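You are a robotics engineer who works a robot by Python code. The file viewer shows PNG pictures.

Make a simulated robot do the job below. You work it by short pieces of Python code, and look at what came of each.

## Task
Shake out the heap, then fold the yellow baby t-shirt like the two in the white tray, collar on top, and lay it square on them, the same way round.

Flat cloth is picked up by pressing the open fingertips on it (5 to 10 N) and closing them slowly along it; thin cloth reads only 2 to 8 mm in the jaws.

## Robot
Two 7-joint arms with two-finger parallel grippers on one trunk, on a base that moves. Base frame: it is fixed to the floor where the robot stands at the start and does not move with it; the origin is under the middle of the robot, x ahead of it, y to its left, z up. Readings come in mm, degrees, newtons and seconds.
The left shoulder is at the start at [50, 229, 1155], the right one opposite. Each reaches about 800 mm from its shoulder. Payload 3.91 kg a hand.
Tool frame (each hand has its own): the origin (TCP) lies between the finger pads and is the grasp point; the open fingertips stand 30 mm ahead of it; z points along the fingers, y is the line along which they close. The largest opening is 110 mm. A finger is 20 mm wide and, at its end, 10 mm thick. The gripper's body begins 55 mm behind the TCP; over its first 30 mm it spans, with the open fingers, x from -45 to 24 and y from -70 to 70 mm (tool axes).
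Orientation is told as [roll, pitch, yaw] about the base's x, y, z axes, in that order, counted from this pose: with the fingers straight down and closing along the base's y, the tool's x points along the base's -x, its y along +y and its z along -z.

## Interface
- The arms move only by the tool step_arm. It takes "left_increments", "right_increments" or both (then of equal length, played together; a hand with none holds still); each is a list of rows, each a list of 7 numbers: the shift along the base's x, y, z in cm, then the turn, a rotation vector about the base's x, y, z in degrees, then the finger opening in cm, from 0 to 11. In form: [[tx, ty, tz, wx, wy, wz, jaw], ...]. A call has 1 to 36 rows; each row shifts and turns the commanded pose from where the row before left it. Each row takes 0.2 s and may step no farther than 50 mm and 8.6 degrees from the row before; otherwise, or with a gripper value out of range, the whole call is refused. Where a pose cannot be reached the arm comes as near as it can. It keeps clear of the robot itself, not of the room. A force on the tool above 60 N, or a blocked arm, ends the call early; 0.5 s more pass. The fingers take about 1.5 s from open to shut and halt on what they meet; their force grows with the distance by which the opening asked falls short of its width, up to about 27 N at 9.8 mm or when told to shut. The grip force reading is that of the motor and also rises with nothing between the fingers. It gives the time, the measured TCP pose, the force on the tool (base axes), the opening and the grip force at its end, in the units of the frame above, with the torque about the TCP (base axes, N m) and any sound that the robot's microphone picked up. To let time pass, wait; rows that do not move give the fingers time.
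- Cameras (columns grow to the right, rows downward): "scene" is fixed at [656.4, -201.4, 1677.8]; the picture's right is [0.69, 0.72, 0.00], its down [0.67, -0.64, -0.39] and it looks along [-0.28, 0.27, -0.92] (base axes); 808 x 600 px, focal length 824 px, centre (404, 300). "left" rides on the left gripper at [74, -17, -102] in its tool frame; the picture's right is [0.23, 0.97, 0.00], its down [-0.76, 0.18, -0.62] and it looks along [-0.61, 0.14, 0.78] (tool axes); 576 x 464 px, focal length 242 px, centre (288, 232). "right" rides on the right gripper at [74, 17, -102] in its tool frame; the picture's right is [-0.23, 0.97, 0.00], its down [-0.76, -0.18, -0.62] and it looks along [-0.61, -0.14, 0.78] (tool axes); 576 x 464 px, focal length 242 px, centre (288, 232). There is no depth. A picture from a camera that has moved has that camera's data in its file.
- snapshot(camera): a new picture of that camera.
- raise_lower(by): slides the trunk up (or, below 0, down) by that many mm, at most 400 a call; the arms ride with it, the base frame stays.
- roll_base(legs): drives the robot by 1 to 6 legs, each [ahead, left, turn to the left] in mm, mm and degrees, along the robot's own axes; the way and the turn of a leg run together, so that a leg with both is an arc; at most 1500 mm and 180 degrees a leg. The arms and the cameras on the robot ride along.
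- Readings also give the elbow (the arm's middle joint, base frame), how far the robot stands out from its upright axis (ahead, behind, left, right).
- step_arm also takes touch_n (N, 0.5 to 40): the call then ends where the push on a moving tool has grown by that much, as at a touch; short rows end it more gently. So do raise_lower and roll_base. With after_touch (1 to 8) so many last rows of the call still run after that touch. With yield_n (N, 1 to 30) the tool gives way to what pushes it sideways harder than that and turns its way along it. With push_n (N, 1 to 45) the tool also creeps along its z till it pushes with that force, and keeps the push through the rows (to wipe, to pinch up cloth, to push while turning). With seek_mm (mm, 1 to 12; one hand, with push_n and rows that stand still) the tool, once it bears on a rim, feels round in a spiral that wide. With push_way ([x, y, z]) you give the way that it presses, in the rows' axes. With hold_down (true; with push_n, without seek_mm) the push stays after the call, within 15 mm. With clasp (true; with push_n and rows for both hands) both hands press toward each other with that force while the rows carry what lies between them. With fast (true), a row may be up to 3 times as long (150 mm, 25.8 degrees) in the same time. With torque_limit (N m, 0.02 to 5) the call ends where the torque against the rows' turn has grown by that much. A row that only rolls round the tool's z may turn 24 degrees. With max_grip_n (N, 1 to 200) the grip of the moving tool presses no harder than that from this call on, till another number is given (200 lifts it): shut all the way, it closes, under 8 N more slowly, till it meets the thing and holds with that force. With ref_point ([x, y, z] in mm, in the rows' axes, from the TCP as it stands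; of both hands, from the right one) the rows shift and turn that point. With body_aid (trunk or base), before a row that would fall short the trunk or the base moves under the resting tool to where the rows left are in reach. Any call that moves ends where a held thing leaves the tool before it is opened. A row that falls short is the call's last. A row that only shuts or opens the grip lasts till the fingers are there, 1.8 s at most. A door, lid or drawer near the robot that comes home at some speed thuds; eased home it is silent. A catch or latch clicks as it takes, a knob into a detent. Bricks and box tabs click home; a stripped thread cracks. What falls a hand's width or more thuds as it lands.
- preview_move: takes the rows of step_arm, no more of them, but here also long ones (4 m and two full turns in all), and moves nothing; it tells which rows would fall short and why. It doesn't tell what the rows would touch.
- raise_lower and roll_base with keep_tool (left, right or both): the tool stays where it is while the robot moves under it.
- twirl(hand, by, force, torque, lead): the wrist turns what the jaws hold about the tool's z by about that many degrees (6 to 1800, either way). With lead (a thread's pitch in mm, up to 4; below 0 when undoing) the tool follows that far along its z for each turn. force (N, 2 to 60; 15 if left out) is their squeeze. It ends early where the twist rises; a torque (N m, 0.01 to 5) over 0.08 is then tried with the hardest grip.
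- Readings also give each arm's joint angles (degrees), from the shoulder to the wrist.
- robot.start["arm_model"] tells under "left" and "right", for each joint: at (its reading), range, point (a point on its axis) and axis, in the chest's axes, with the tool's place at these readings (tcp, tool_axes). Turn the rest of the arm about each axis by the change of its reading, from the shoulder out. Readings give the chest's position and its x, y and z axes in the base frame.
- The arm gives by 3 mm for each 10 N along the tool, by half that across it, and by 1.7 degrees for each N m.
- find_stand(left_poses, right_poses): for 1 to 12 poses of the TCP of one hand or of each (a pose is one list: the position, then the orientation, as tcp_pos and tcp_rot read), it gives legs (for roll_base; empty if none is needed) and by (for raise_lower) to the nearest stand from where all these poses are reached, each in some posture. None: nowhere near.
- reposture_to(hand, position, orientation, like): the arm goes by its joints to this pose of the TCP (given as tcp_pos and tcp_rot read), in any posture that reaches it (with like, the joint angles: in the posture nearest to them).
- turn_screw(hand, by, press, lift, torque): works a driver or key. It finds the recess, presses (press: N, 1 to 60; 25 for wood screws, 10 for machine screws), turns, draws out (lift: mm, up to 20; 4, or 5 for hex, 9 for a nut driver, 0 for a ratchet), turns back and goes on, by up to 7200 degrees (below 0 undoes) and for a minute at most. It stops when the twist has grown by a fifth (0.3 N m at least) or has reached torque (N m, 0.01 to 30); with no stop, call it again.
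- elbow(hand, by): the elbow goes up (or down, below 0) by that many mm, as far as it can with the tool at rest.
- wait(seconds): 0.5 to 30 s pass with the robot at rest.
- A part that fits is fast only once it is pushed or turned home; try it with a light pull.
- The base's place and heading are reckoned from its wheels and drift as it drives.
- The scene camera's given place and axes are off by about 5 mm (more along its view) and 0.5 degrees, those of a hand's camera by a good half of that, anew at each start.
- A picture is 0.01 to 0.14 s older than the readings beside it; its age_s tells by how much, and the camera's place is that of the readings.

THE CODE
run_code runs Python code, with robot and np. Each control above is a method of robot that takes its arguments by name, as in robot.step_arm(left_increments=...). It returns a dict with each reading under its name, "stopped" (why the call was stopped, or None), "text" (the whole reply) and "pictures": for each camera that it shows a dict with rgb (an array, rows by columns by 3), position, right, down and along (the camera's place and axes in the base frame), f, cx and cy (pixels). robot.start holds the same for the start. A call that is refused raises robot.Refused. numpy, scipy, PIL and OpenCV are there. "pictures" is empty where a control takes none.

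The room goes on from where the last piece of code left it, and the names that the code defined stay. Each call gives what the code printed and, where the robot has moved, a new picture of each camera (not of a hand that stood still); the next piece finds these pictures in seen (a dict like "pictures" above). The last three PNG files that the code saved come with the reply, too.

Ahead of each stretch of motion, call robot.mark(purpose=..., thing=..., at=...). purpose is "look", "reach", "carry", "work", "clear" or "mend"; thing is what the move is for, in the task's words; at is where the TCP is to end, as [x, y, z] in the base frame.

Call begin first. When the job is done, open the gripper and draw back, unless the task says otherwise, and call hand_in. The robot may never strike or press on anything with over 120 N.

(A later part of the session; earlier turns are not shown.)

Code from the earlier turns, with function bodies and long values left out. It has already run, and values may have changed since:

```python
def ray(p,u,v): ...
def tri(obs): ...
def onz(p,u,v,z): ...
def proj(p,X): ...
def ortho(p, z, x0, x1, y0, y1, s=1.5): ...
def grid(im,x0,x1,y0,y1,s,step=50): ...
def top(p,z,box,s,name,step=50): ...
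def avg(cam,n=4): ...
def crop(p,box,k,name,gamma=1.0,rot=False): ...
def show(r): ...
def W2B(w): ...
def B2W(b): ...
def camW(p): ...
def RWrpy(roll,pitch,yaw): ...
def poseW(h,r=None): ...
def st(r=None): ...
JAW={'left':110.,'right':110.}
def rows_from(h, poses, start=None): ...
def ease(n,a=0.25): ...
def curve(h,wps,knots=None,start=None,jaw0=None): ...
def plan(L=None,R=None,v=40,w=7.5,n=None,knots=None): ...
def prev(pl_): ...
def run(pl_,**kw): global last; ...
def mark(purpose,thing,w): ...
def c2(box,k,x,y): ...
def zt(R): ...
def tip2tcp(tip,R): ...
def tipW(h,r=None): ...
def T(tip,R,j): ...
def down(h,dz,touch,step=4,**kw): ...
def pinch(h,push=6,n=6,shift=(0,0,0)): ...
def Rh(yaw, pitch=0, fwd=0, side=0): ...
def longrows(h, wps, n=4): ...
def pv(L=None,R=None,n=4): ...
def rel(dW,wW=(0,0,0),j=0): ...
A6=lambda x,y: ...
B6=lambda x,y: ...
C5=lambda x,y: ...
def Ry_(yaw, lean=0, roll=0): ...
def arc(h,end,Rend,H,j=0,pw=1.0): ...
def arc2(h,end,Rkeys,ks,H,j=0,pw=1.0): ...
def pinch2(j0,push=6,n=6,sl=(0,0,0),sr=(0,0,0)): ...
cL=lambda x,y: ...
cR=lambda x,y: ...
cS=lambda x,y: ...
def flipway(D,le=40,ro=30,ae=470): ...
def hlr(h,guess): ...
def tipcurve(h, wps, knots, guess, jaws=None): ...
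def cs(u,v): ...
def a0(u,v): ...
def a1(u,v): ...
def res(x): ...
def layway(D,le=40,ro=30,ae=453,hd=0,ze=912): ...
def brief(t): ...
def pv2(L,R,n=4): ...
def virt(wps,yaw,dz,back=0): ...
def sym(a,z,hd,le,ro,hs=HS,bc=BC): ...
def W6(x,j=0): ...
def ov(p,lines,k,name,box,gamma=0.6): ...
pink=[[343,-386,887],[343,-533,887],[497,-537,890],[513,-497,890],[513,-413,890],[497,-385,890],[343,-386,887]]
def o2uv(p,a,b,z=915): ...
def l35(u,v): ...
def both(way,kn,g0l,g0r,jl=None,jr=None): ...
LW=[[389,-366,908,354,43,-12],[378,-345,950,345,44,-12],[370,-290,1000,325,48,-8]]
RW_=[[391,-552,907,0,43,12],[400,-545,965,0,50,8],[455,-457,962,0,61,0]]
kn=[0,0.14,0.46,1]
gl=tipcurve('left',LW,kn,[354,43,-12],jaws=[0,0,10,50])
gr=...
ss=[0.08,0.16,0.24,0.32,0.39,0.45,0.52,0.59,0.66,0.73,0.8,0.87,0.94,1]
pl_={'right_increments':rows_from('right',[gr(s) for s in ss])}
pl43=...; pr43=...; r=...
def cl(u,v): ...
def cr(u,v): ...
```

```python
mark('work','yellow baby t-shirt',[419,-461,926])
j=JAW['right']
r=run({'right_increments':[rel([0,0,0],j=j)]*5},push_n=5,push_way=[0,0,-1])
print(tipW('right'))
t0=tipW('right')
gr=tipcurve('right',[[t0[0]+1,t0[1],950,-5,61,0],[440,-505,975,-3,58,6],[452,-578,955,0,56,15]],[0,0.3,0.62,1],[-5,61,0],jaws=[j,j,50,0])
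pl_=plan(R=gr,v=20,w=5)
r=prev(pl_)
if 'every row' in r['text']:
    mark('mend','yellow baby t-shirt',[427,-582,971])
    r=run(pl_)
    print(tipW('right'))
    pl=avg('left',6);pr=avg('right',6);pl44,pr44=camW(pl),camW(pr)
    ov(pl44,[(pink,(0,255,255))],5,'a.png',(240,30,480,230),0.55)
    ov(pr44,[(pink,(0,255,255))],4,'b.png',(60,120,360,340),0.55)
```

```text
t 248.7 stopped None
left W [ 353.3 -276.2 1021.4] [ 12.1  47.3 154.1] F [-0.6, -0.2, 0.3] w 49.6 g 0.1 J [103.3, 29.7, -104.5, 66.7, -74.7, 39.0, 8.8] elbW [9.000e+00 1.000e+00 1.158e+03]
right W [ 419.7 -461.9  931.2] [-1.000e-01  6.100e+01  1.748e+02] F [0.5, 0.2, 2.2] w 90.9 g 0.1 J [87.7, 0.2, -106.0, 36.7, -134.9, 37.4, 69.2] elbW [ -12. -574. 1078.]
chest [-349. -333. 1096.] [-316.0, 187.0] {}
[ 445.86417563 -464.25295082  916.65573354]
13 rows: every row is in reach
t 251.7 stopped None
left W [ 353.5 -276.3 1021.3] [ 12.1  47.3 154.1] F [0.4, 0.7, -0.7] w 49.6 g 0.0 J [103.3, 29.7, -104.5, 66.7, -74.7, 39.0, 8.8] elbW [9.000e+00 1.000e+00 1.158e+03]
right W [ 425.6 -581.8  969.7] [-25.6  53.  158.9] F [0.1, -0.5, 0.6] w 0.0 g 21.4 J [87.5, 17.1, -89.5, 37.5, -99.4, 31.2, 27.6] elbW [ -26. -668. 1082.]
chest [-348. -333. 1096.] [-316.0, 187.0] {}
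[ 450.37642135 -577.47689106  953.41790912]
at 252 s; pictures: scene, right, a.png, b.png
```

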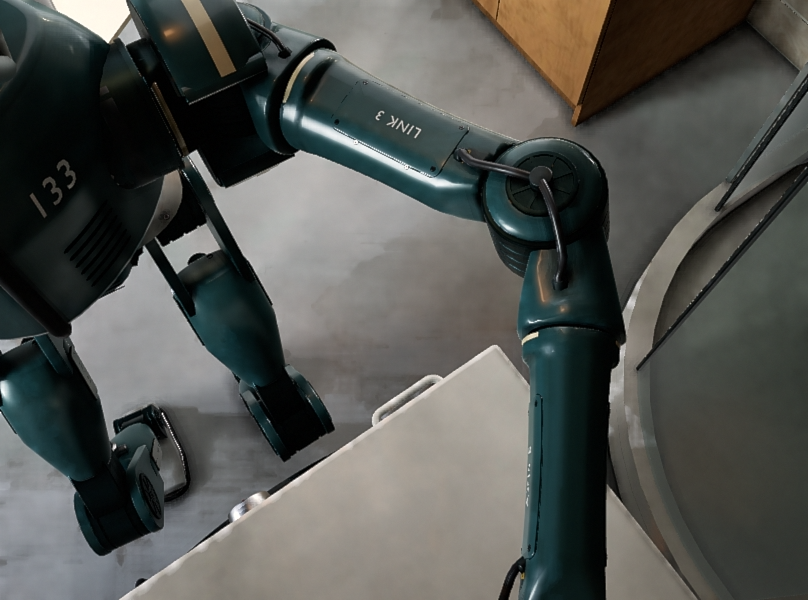

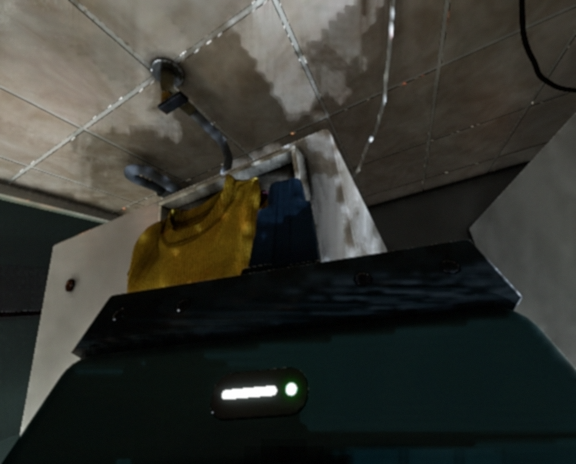

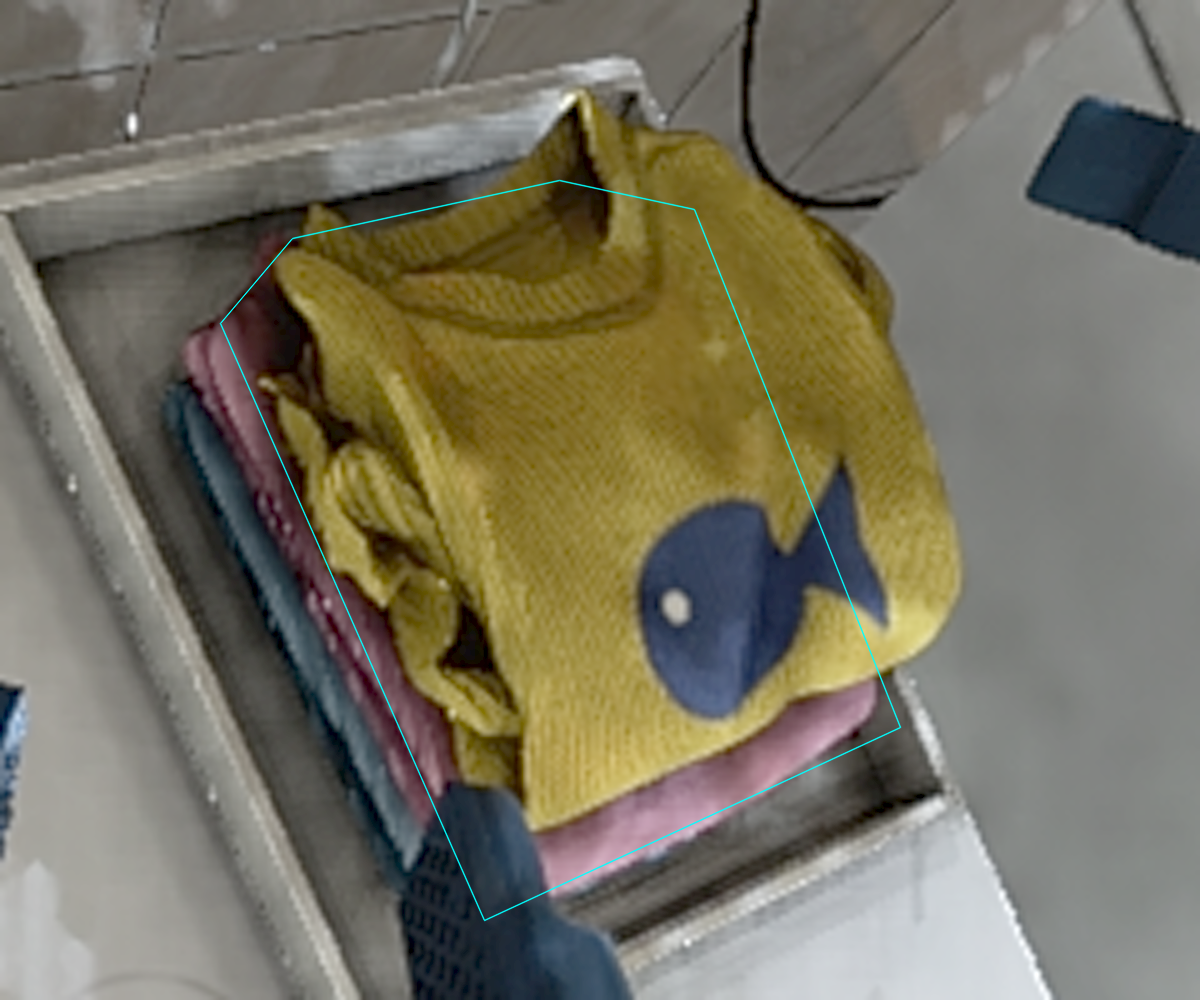

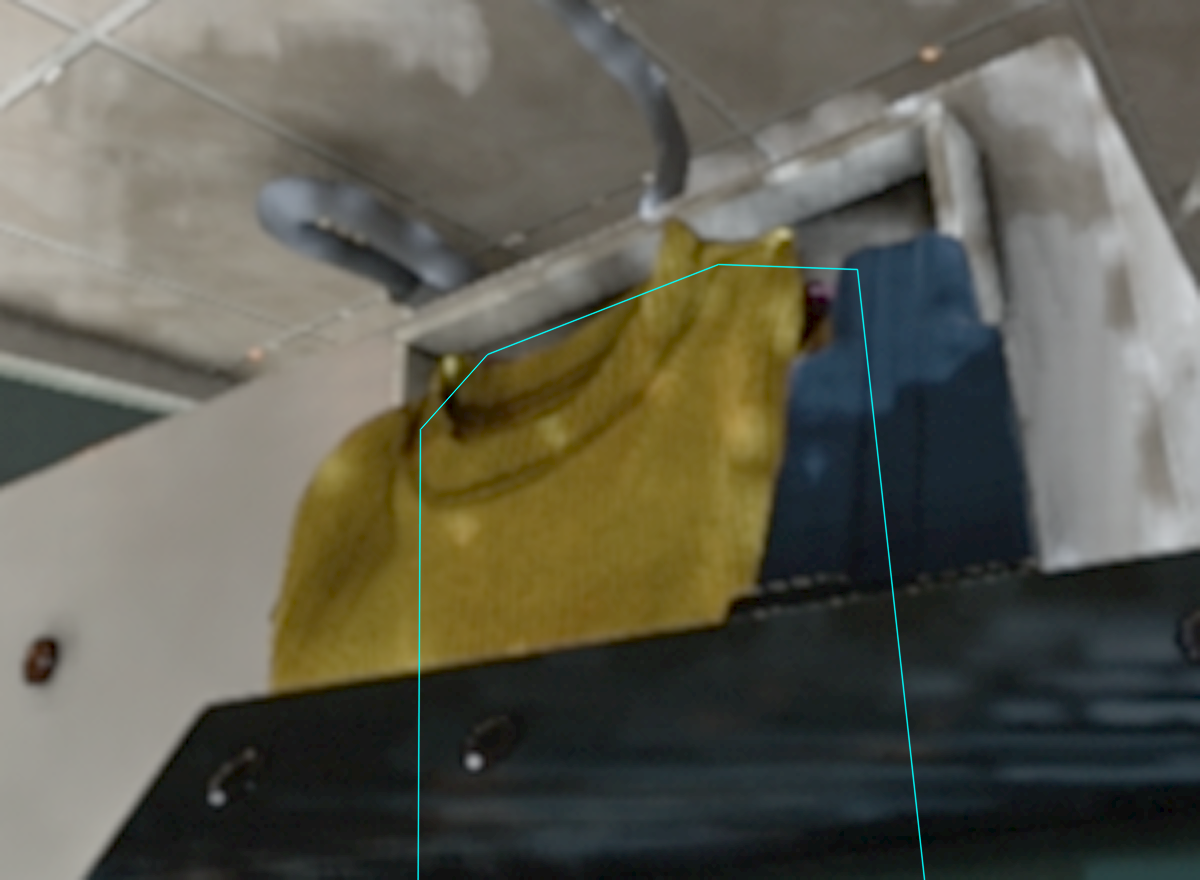

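```python
gr=tipcurve('right',[[458,-582,925,0,56,15],[462,-579,903,0,56,15]],[0,0.55,1],[0,56,15])
pl_=plan(R=gr,v=14,w=5)
r=prev(pl_)
if 'every row' in r['text']:
    mark('mend','yellow baby t-shirt',[437,-583,919])
    r=run(pl_)
    print(tipW('right'))
    pr=avg('right',6);pr45=camW(pr)
    ov(pr45,[(pink,(0,255,255))],4,'b.png',(30,110,340,350),0.55)
    top(pr45,908,(380,540,-600,-460),5,'a.png',20)
```

```text
5 rows: every row is in reach
t 253.1 stopped None
left W [ 353.5 -276.3 1021.3] [ 12.1  47.3 154.1] F [-0.1, -0.5, 0.4] w 49.6 g 0.2 J [103.3, 29.6, -104.5, 66.7, -74.7, 39.0, 8.8] elbW [9.000e+00 1.000e+00 1.158e+03]
right W [ 437.6 -580.3  919.6] [-25.5  53.4 159.1] F [-0.3, -0.3, -0.4] w 0.0 g 21.5 J [81.9, 9.6, -84.6, 22.6, -92.7, 26.7, 12.7] elbW [ -20. -625. 1056.]
chest [-348. -333. 1096.] [-316.0, 187.0] {}
[ 462.48059412 -575.98344209  903.45568605]
at 253 s; pictures: scene, right, b.png, a.png
```

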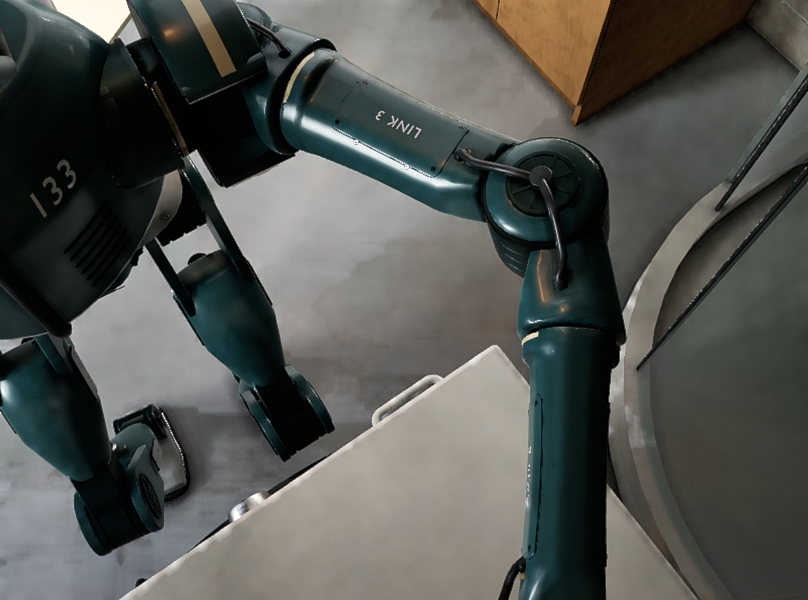

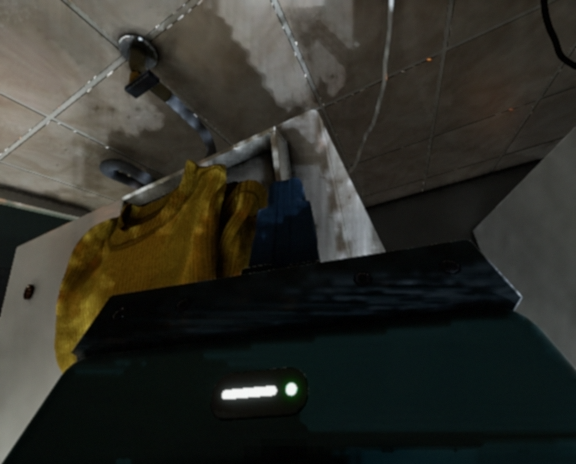

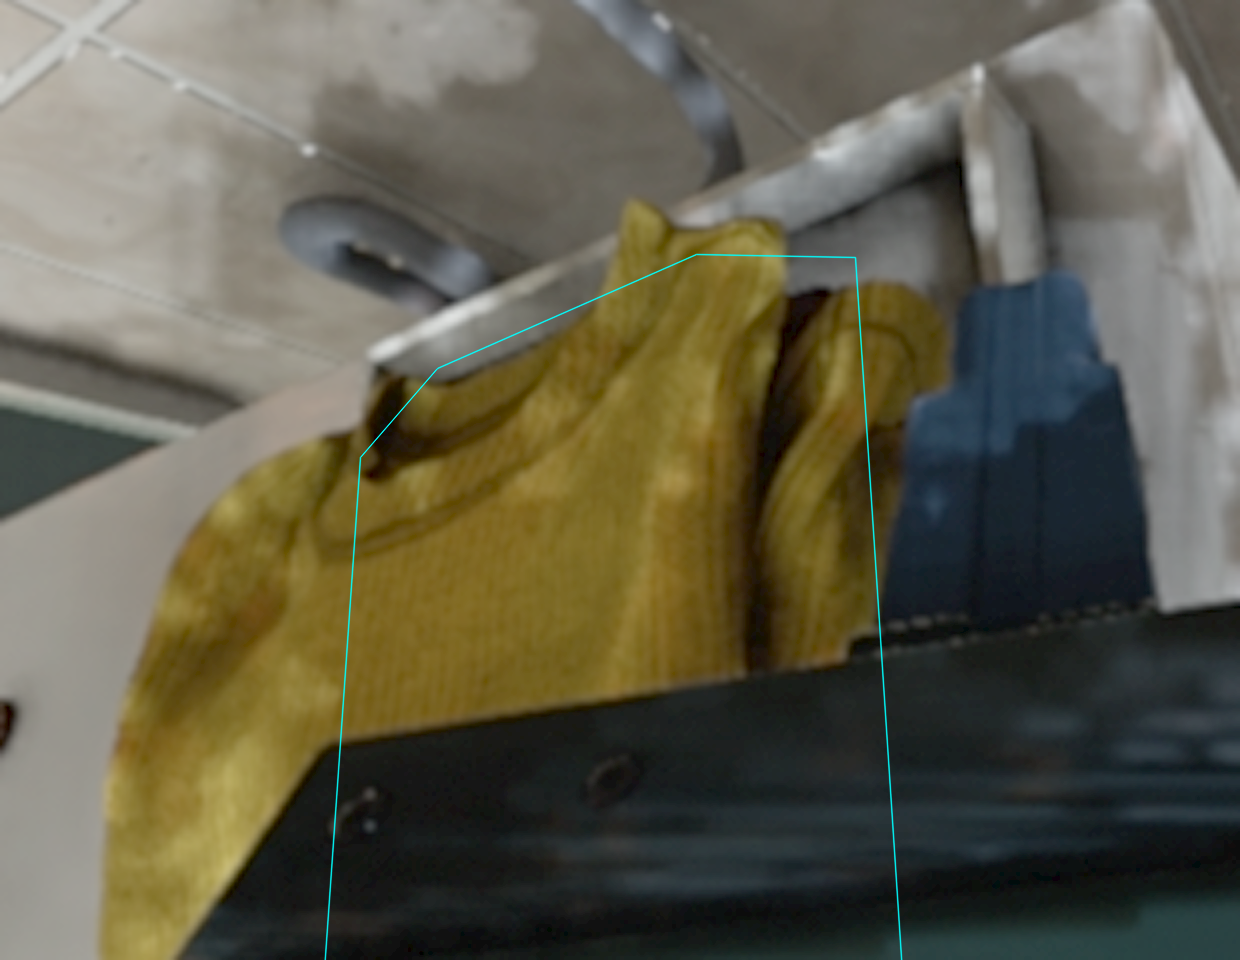

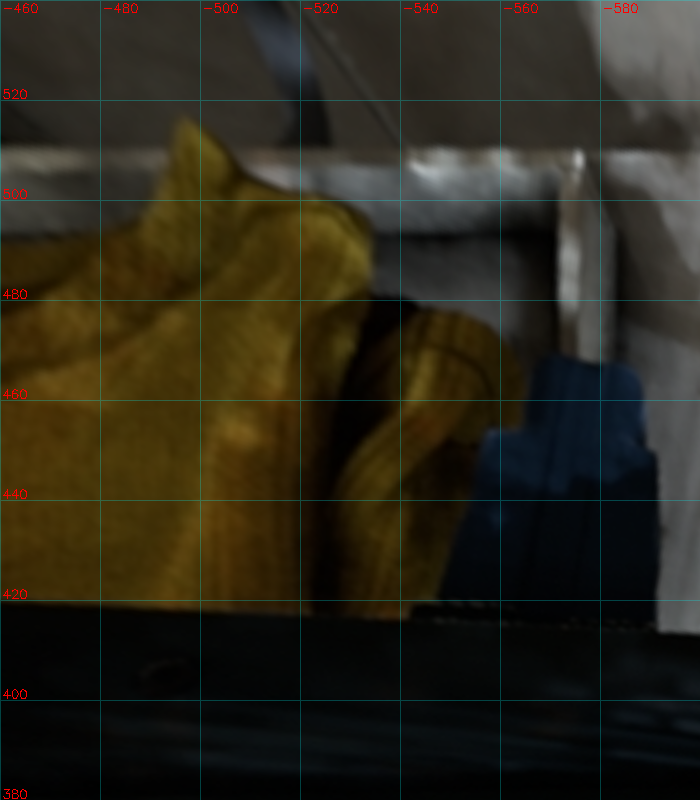

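```python
RW_=[[467,-560,901,0,57,22],[468,-533,905,0,57,32]]
gr=tipcurve('right',RW_,[0,0.42,1],[0,56,15])
pl_=plan(R=gr,v=8,w=4)
r=prev(pl_)
if 'every row' in r['text']:
    mark('mend','yellow baby t-shirt',[443,-542,919])
    r=run(pl_,touch_n=5)
    print(tipW('right'))
    pr=avg('right',4);pl=avg('left',4)
    ov(camW(pr),[(pink,(0,255,255))],4,'b.png',(80,90,360,300),0.55)
    ov(camW(pl),[(pink,(0,255,255))],5,'a.png',(240,30,480,230),0.55)
```

```text
7 rows: right hand would fall short: row 6 (row 6: the arm is stretched; short by 7.0 mm and 3.0 degrees; another posture of the arm reaches the last pose; with body_aid the robot looks for a place from which the rows are in reach)
at 253 s; pictures: scene
```

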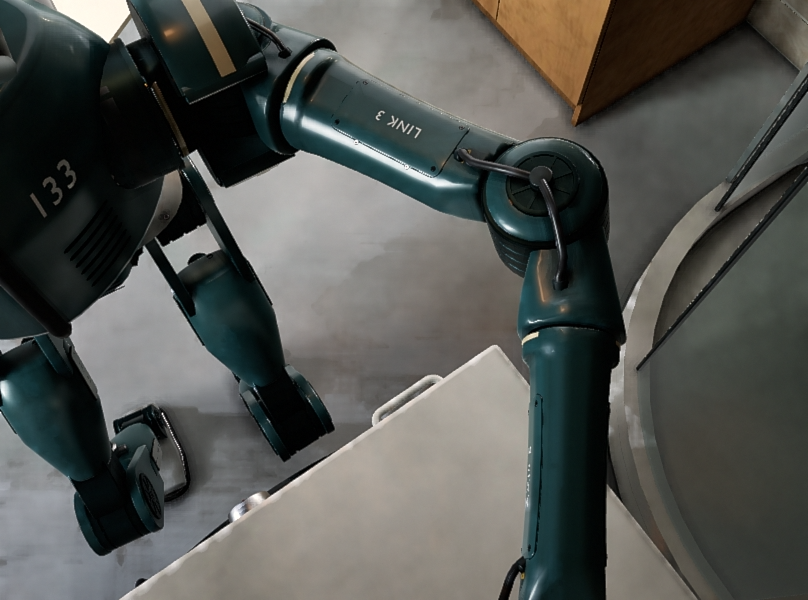

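```python
RW_=[[465,-560,901,0,57.5,22],[466,-533,905,0,58,31]]
gr=tipcurve('right',RW_,[0,0.42,1],[0,56,15])
pl_=plan(R=gr,v=8,w=4)
r=prev(pl_)
if 'every row' in r['text']:
    mark('mend','yellow baby t-shirt',[441,-541,919])
    r=run(pl_,touch_n=5)
    print(tipW('right'))
    pr=avg('right',4);pl=avg('left',4)
    ov(camW(pr),[(pink,(0,255,255))],4,'b.png',(80,90,360,300),0.55)
    ov(camW(pl),[(pink,(0,255,255))],5,'a.png',(240,30,480,230),0.55)
```

```text
7 rows: every row is in reach
t 255.4 stopped None
left W [ 353.4 -276.3 1021.3] [ 12.1  47.3 154.1] F [0.4, -0.7, -0.6] w 49.6 g 0.0 J [103.3, 29.6, -104.5, 66.7, -74.7, 39.0, 8.8] elbW [9.000e+00 1.000e+00 1.158e+03]
right W [ 441.3 -543.3  918.9] [-48.3  46.6 140.7] F [-0.6, 0.2, 0.3] w 0.0 g 21.0 J [79.0, 6.0, -73.8, 18.4, -81.7, 24.2, 5.9] elbW [ -17. -607. 1040.]
chest [-349. -333. 1096.] [-316.0, 187.0] {}
[ 466.7402113  -535.20075501  905.18785595]
at 255 s; pictures: scene, right, b.png, a.png
```

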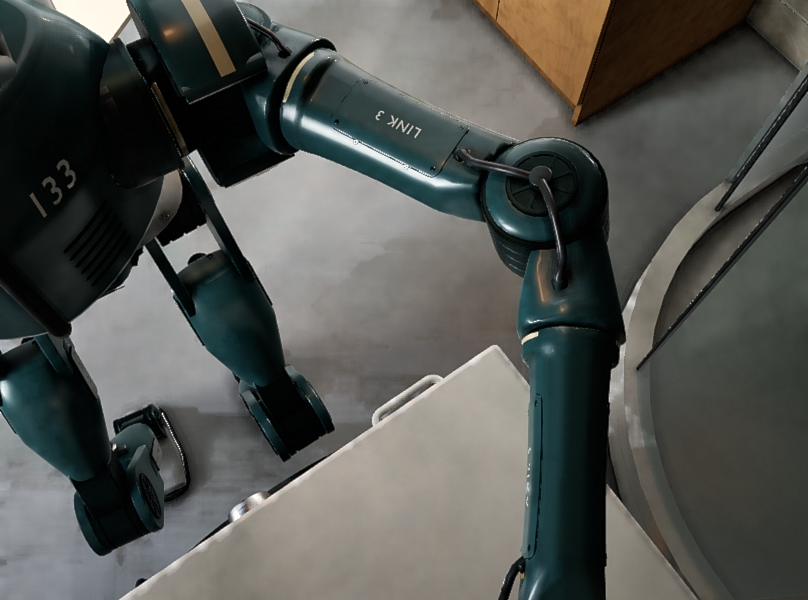

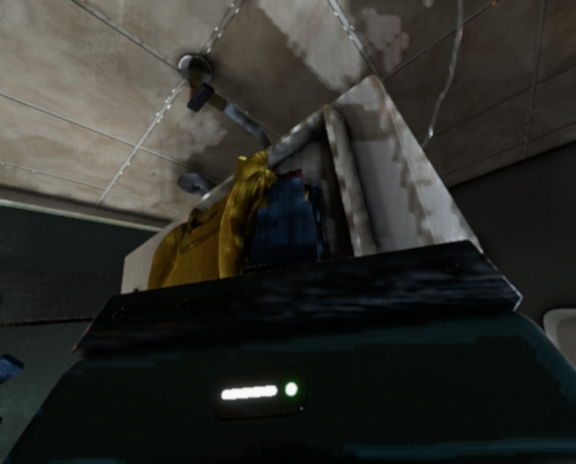

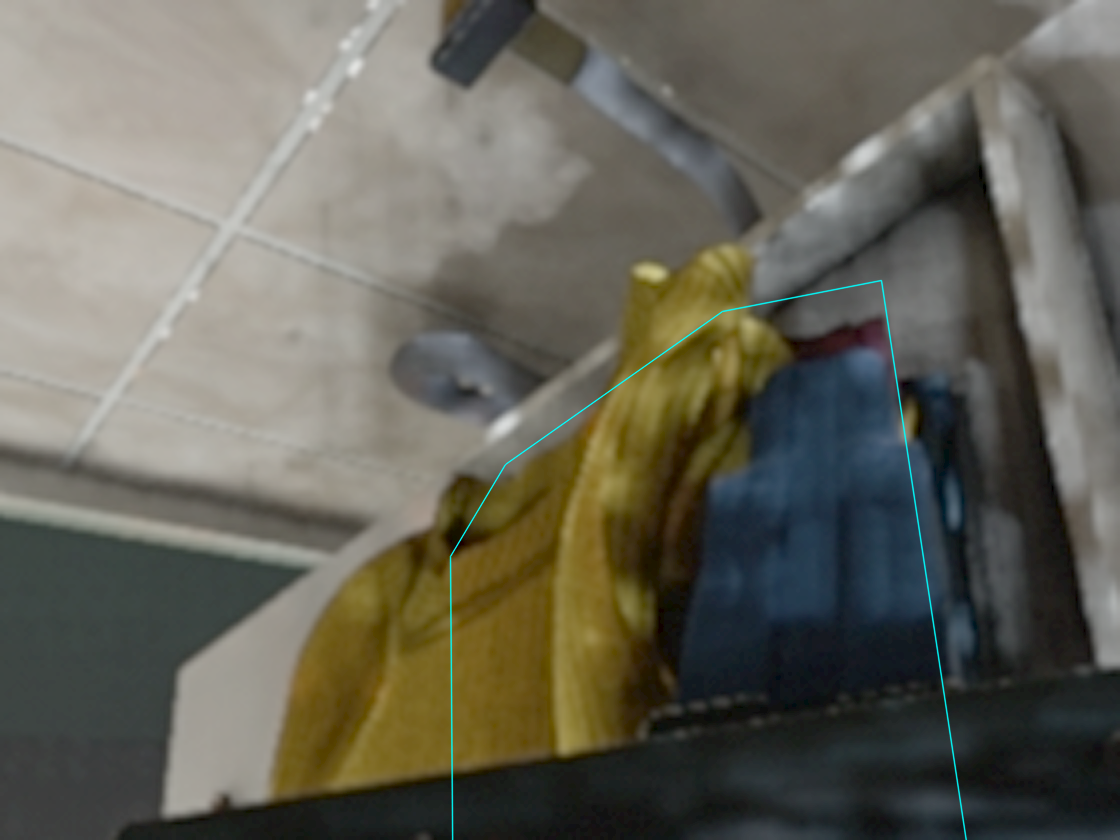

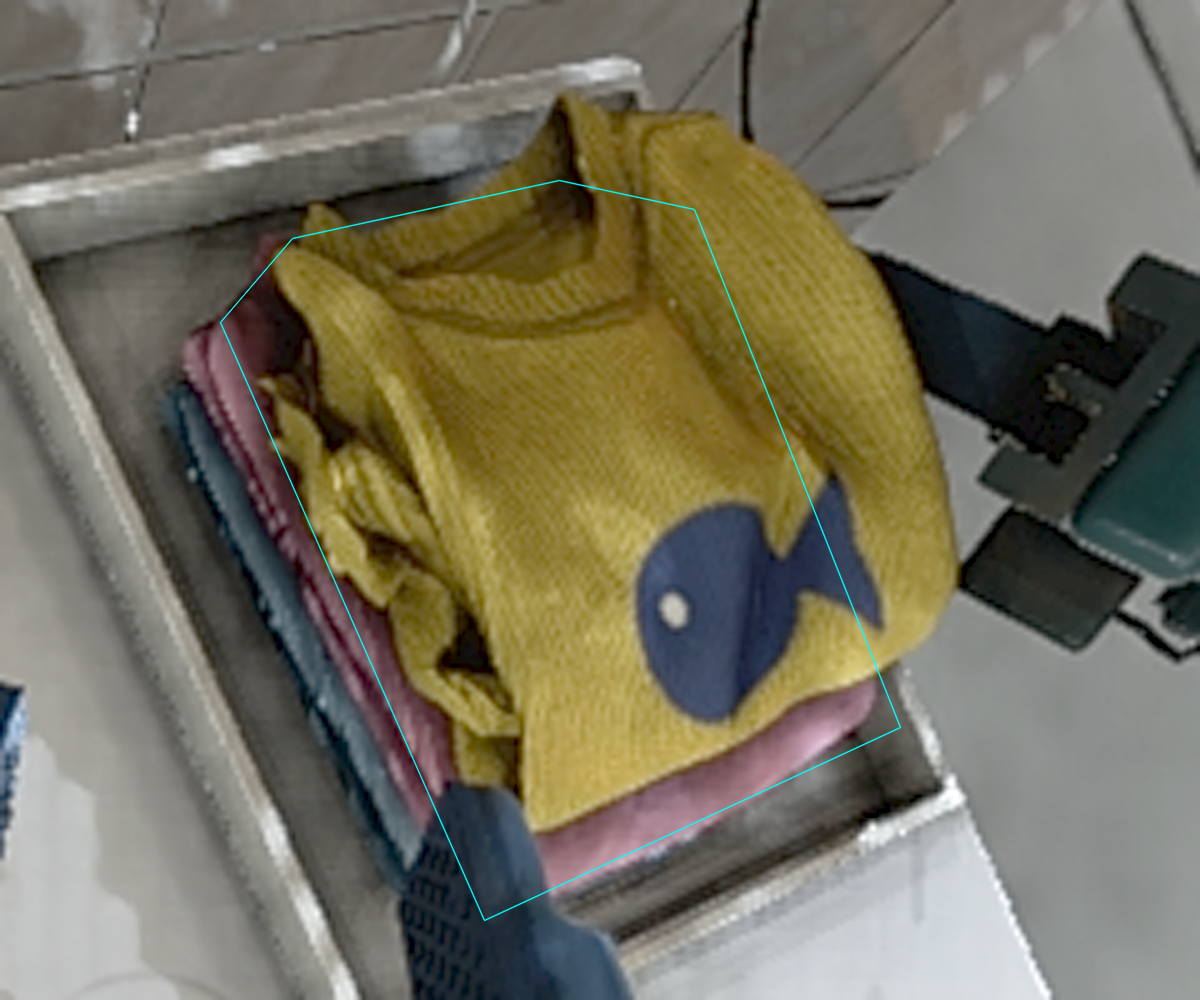

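```python
RW_=[[461,-552,914,0,58,31],[440,-572,955,0,54,24],[335,-550,1040,0,46,10]]
gr=tipcurve('right',RW_,[0,0.13,0.38,1],[0,58,31],jaws=[0,0,0,90])
pl_=plan(R=gr,v=24,w=5)
r=prev(pl_)
if 'every row' in r['text']:
    mark('clear','yellow baby t-shirt',[313,-554,1061])
    r=run(pl_)
    print(tipW('right'))
    pl=avg('left',10);pr=avg('right',10);pl46,pr46=camW(pl),camW(pr)
    ov(pl46,[(pink,(0,255,255))],5,'a.png',(240,30,480,230),0.55)
    ov(pr46,[(pink,(0,255,255))],6,'b.png',(160,70,340,250),0.55)
    im=top(pr46,912,(320,540,-580,-360),4.5,'c.png',20)
    print(pl46['position'].round(),pr46['position'].round())
```

```text
12 rows: every row is in reach
t 258.2 stopped None
left W [ 353.8 -275.8 1020.2] [ 12.1  47.3 154.1] F [0.4, -0.1, 0.6] w 49.6 g 0.2 J [103.3, 29.7, -104.5, 66.7, -74.7, 39.1, 8.8] elbW [9.000e+00 1.000e+00 1.158e+03]
right W [ 314.  -553.9 1063.1] [-14.2  45.3 169.5] F [0.0, 0.3, -0.2] w 90.4 g 0.2 J [104.0, 32.8, -94.9, 75.5, -104.2, 54.9, 48.6] elbW [ -73. -742. 1158.]
chest [-347. -332. 1095.] [-316.0, 187.0] {}
[ 335.68195926 -550.42794748 1042.64291829]
[ 351. -234. 1139.] [ 290. -592. 1182.]
at 258 s; pictures: scene, right, a.png, b.png, c.png
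```

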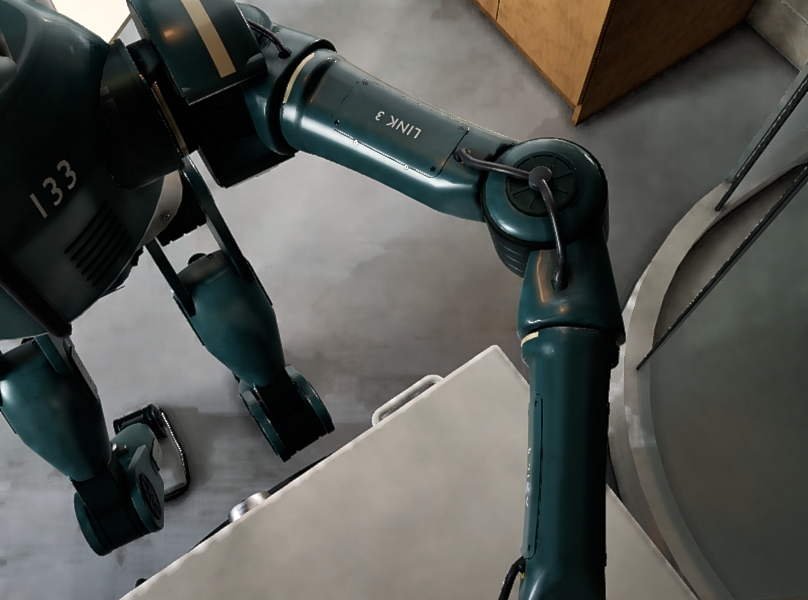

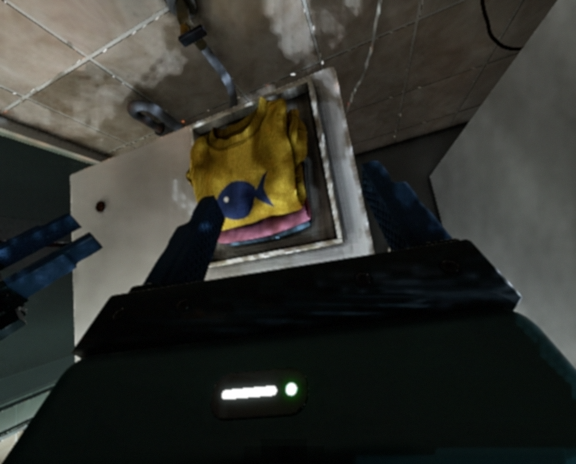

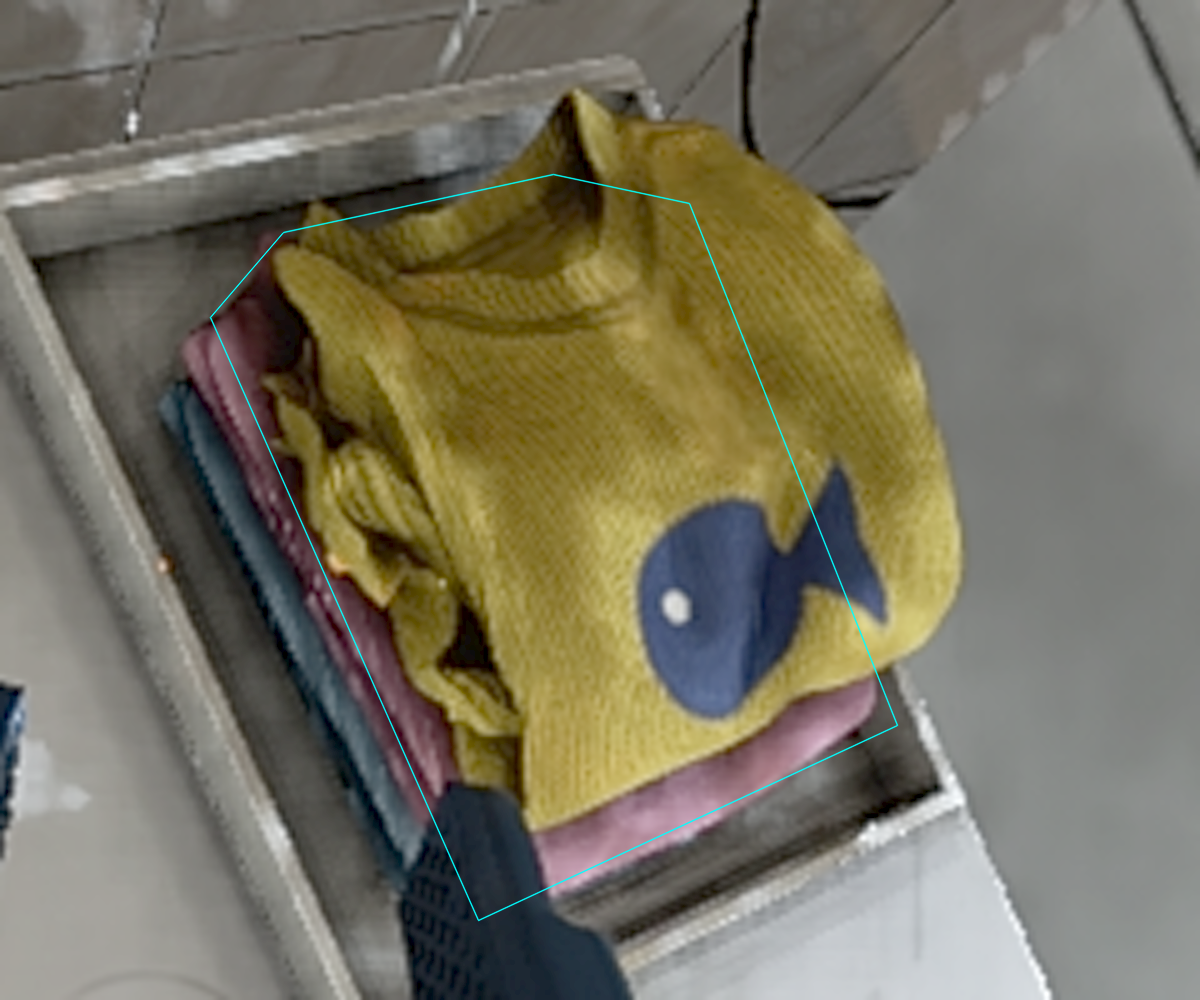

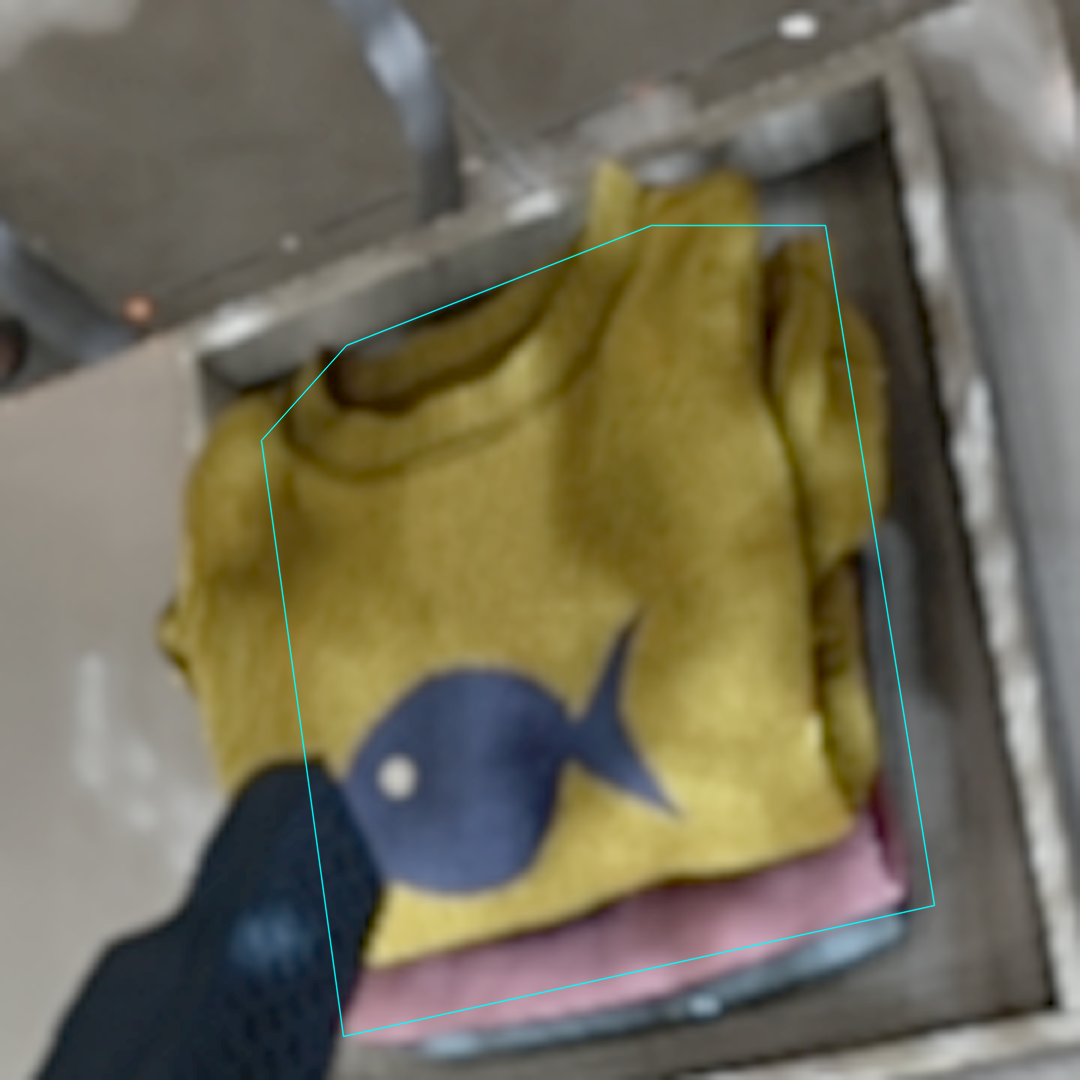

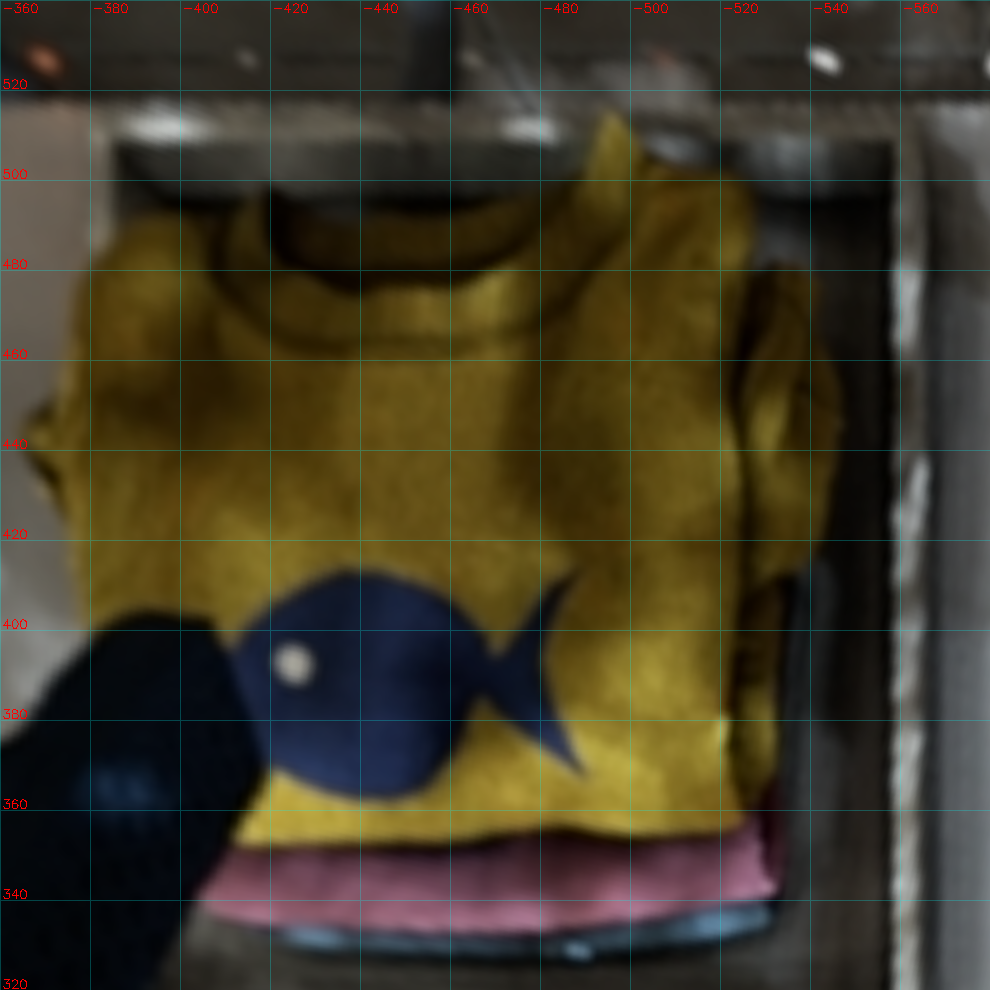

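```python
def cl(u,v): return (pl46,240+u/5,30+v/5)
def cr(u,v): return (pr46,160+u/6,70+v/6)
for nm,l,r_ in [('R collar',(575,90),(607,162)),('L collar',(317,202),(320,352)),('R shoulder',(705,123),(735,175)),('L shoulder',(283,250),(240,400)),('eye',(677,606),(397,778)),('tail far',(837,458),(640,607)),('tail near',(886,625),(680,815)),('neck seam',(540,335),(420,462)),('nose notch',(803,700),(670,880)),('L bump',(390,607),(160,632))]:
    X,e=tri([cl(*l),cr(*r_)]);print(nm,X.round(),e)
for nm,o in [('nose L',cl(535,832)),('nose R',cr(850,832)),('L flap a',cl(265,382)),('L flap b',cl(330,565)),('L flap c',cl(390,607)),('L flap d',cl(440,705)),('R flap',cr(887,420)),('pink near',cr(600,985)),('pink R corner',cr(905,890))]:
    print(nm,[tuple(int(x) for x in onz(*o,z).round()[:2]) for z in (880,895,905,915,925)])
```

```text
R collar [ 519. -495.  908.] [1.3, 1.3]
L collar [ 506. -414.  904.] [2.5, 2.5]
R shoulder [ 500. -525.  913.] [1.5, 1.5]
L shoulder [ 494. -396.  911.] [0.8, 0.8]
eye [ 386. -437.  930.] [1.3, 1.3]
tail far [ 405. -496.  932.] [0.8, 0.8]
tail near [ 365. -496.  926.] [1.3, 1.3]
neck seam [ 458. -445.  918.] [0.3, 0.3]
nose notch [ 357. -484.  907.] [1.2, 1.2]
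L bump [ 421. -380.  925.] [12.2, 12.2]
nose L [(356, -416), (356, -405), (356, -398), (355, -391), (355, -384)]
nose R [(363, -517), (360, -520), (357, -523), (355, -525), (353, -528)]
L flap a [(484, -398), (476, -389), (471, -382), (466, -376), (460, -370)]
L flap b [(436, -394), (431, -384), (428, -378), (424, -372), (421, -366)]
L flap c [(421, -404), (417, -394), (415, -388), (412, -381), (409, -375)]
L flap d [(394, -406), (392, -396), (390, -389), (389, -383), (387, -376)]
R flap [(453, -541), (445, -544), (439, -546), (434, -547), (429, -549)]
pink near [(342, -452), (340, -459), (338, -464), (336, -468), (334, -473)]
pink R corner [(348, -526), (345, -530), (343, -532), (341, -534), (340, -536)]
at 258 s; pictures: none, as the robot has not moved
```

```python
gl=tipcurve('left',[[270,-270,1060,332,48,-8]],[0,1],[325,48,-8],jaws=[50,110]);gr=tipcurve('right',[[255,-555,1075,2,46,10]],[0,1],[0,46,10],jaws=[90,110])
pl_=plan(L=gl,R=gr,v=28,w=5)
r=prev(pl_)
if 'every row' in r['text']:
    mark('clear','yellow baby t-shirt',[233,-559,1095])
    r=run(pl_)
    pl=avg('left',8);pr=avg('right',8)
    crop(pl,(250,40,450,210),5,'a.png',0.6)
    crop(pr,(170,50,340,210),5,'b.png',0.6)
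```

```text
6 rows: every row is in reach
t 259.9 stopped None
left W [ 250.8 -258.1 1078.2] [ 11.7  47.3 161.1] F [0.4, 0.3, -0.8] w 109.9 g 0.3 J [121.7, 41.8, -113.0, 98.4, -91.7, 42.4, 44.1] elbW [ -48.   63. 1217.]
right W [ 233.7 -560.5 1093. ] [-14.5  45.2 171.6] F [0.3, 0.1, -0.3] w 107.4 g 0.0 J [110.0, 44.7, -94.4, 96.2, -103.5, 60.1, 54.6] elbW [-120. -789. 1174.]
chest [-348. -333. 1097.] [-316.0, 187.0] {}
at 260 s; pictures: scene, right, left, a.png, b.png
```

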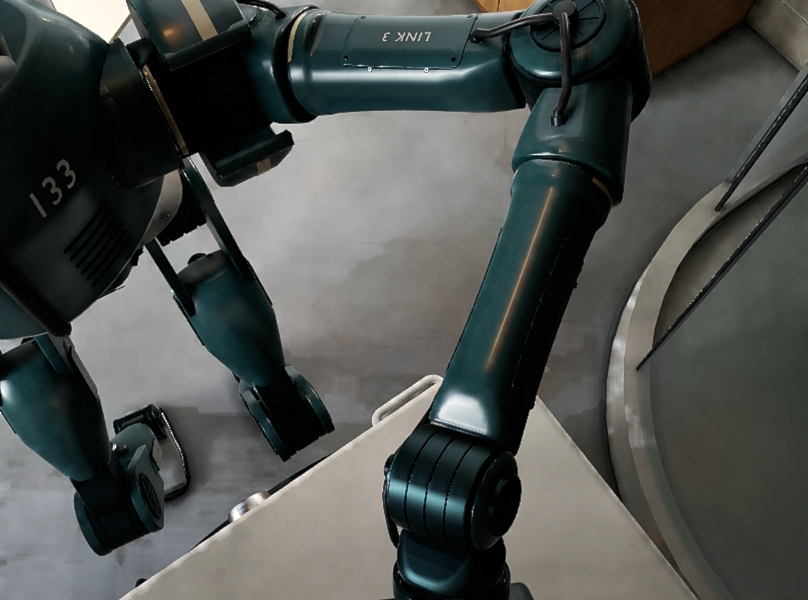

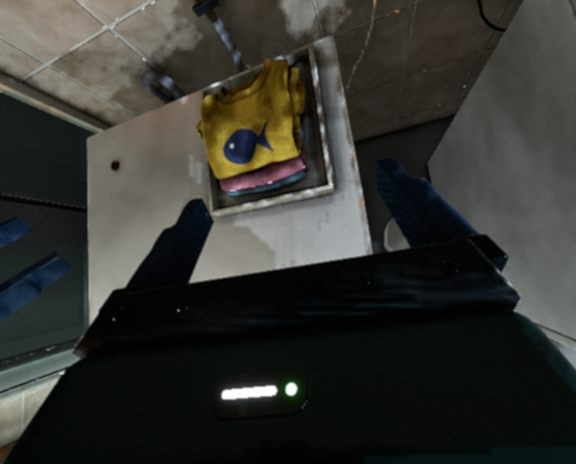

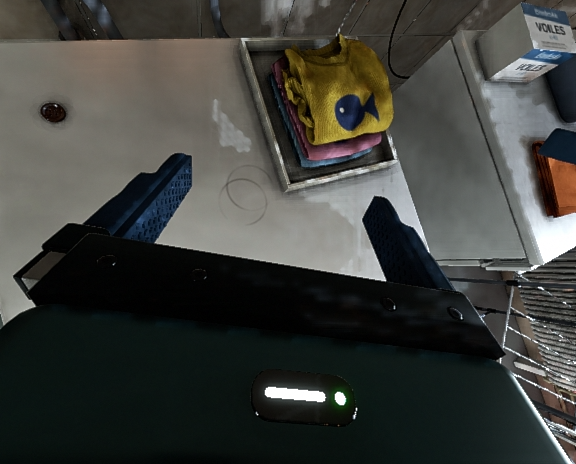

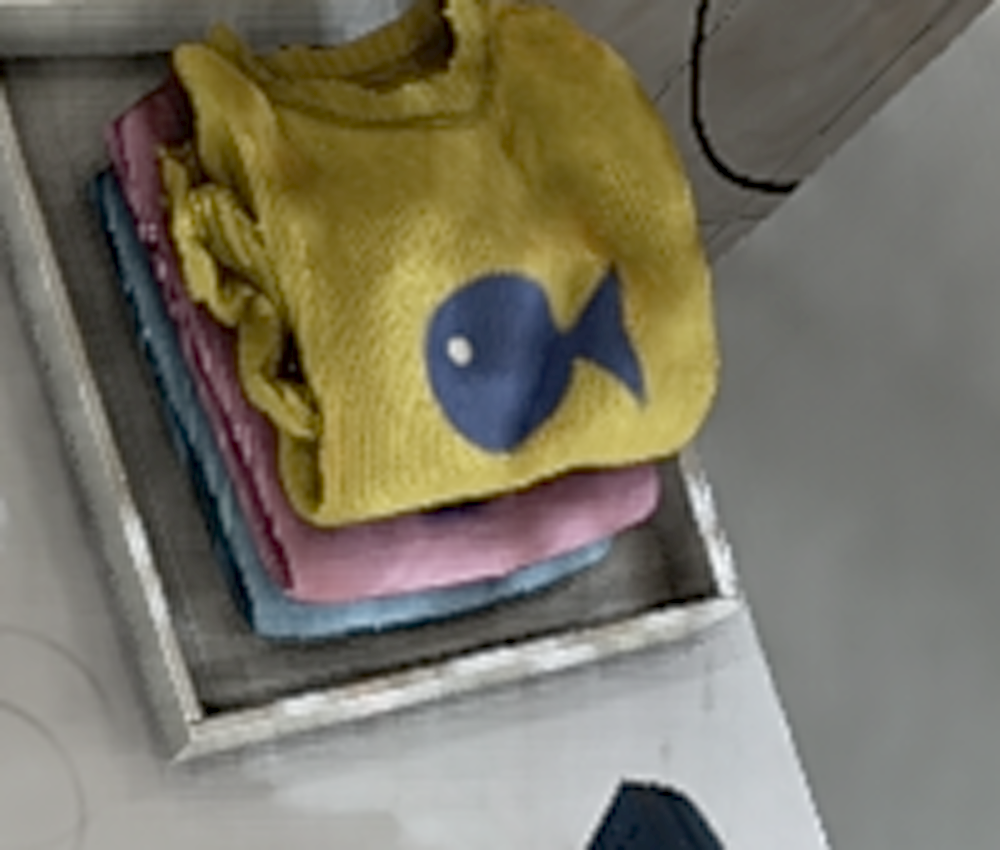

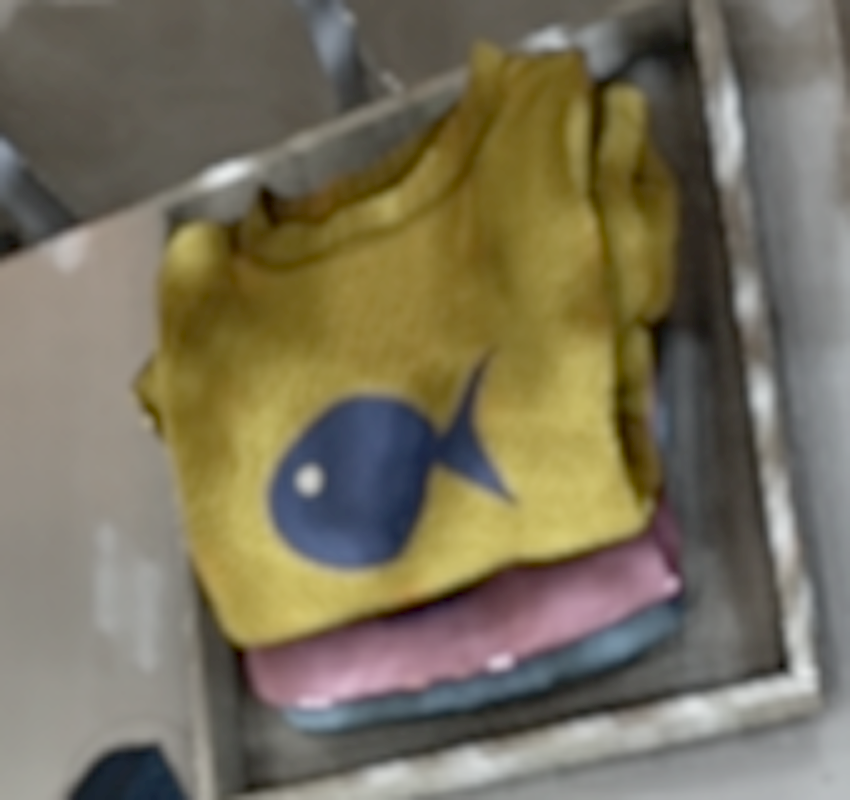

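Request:
hand_in()

```text
Handed in.
```

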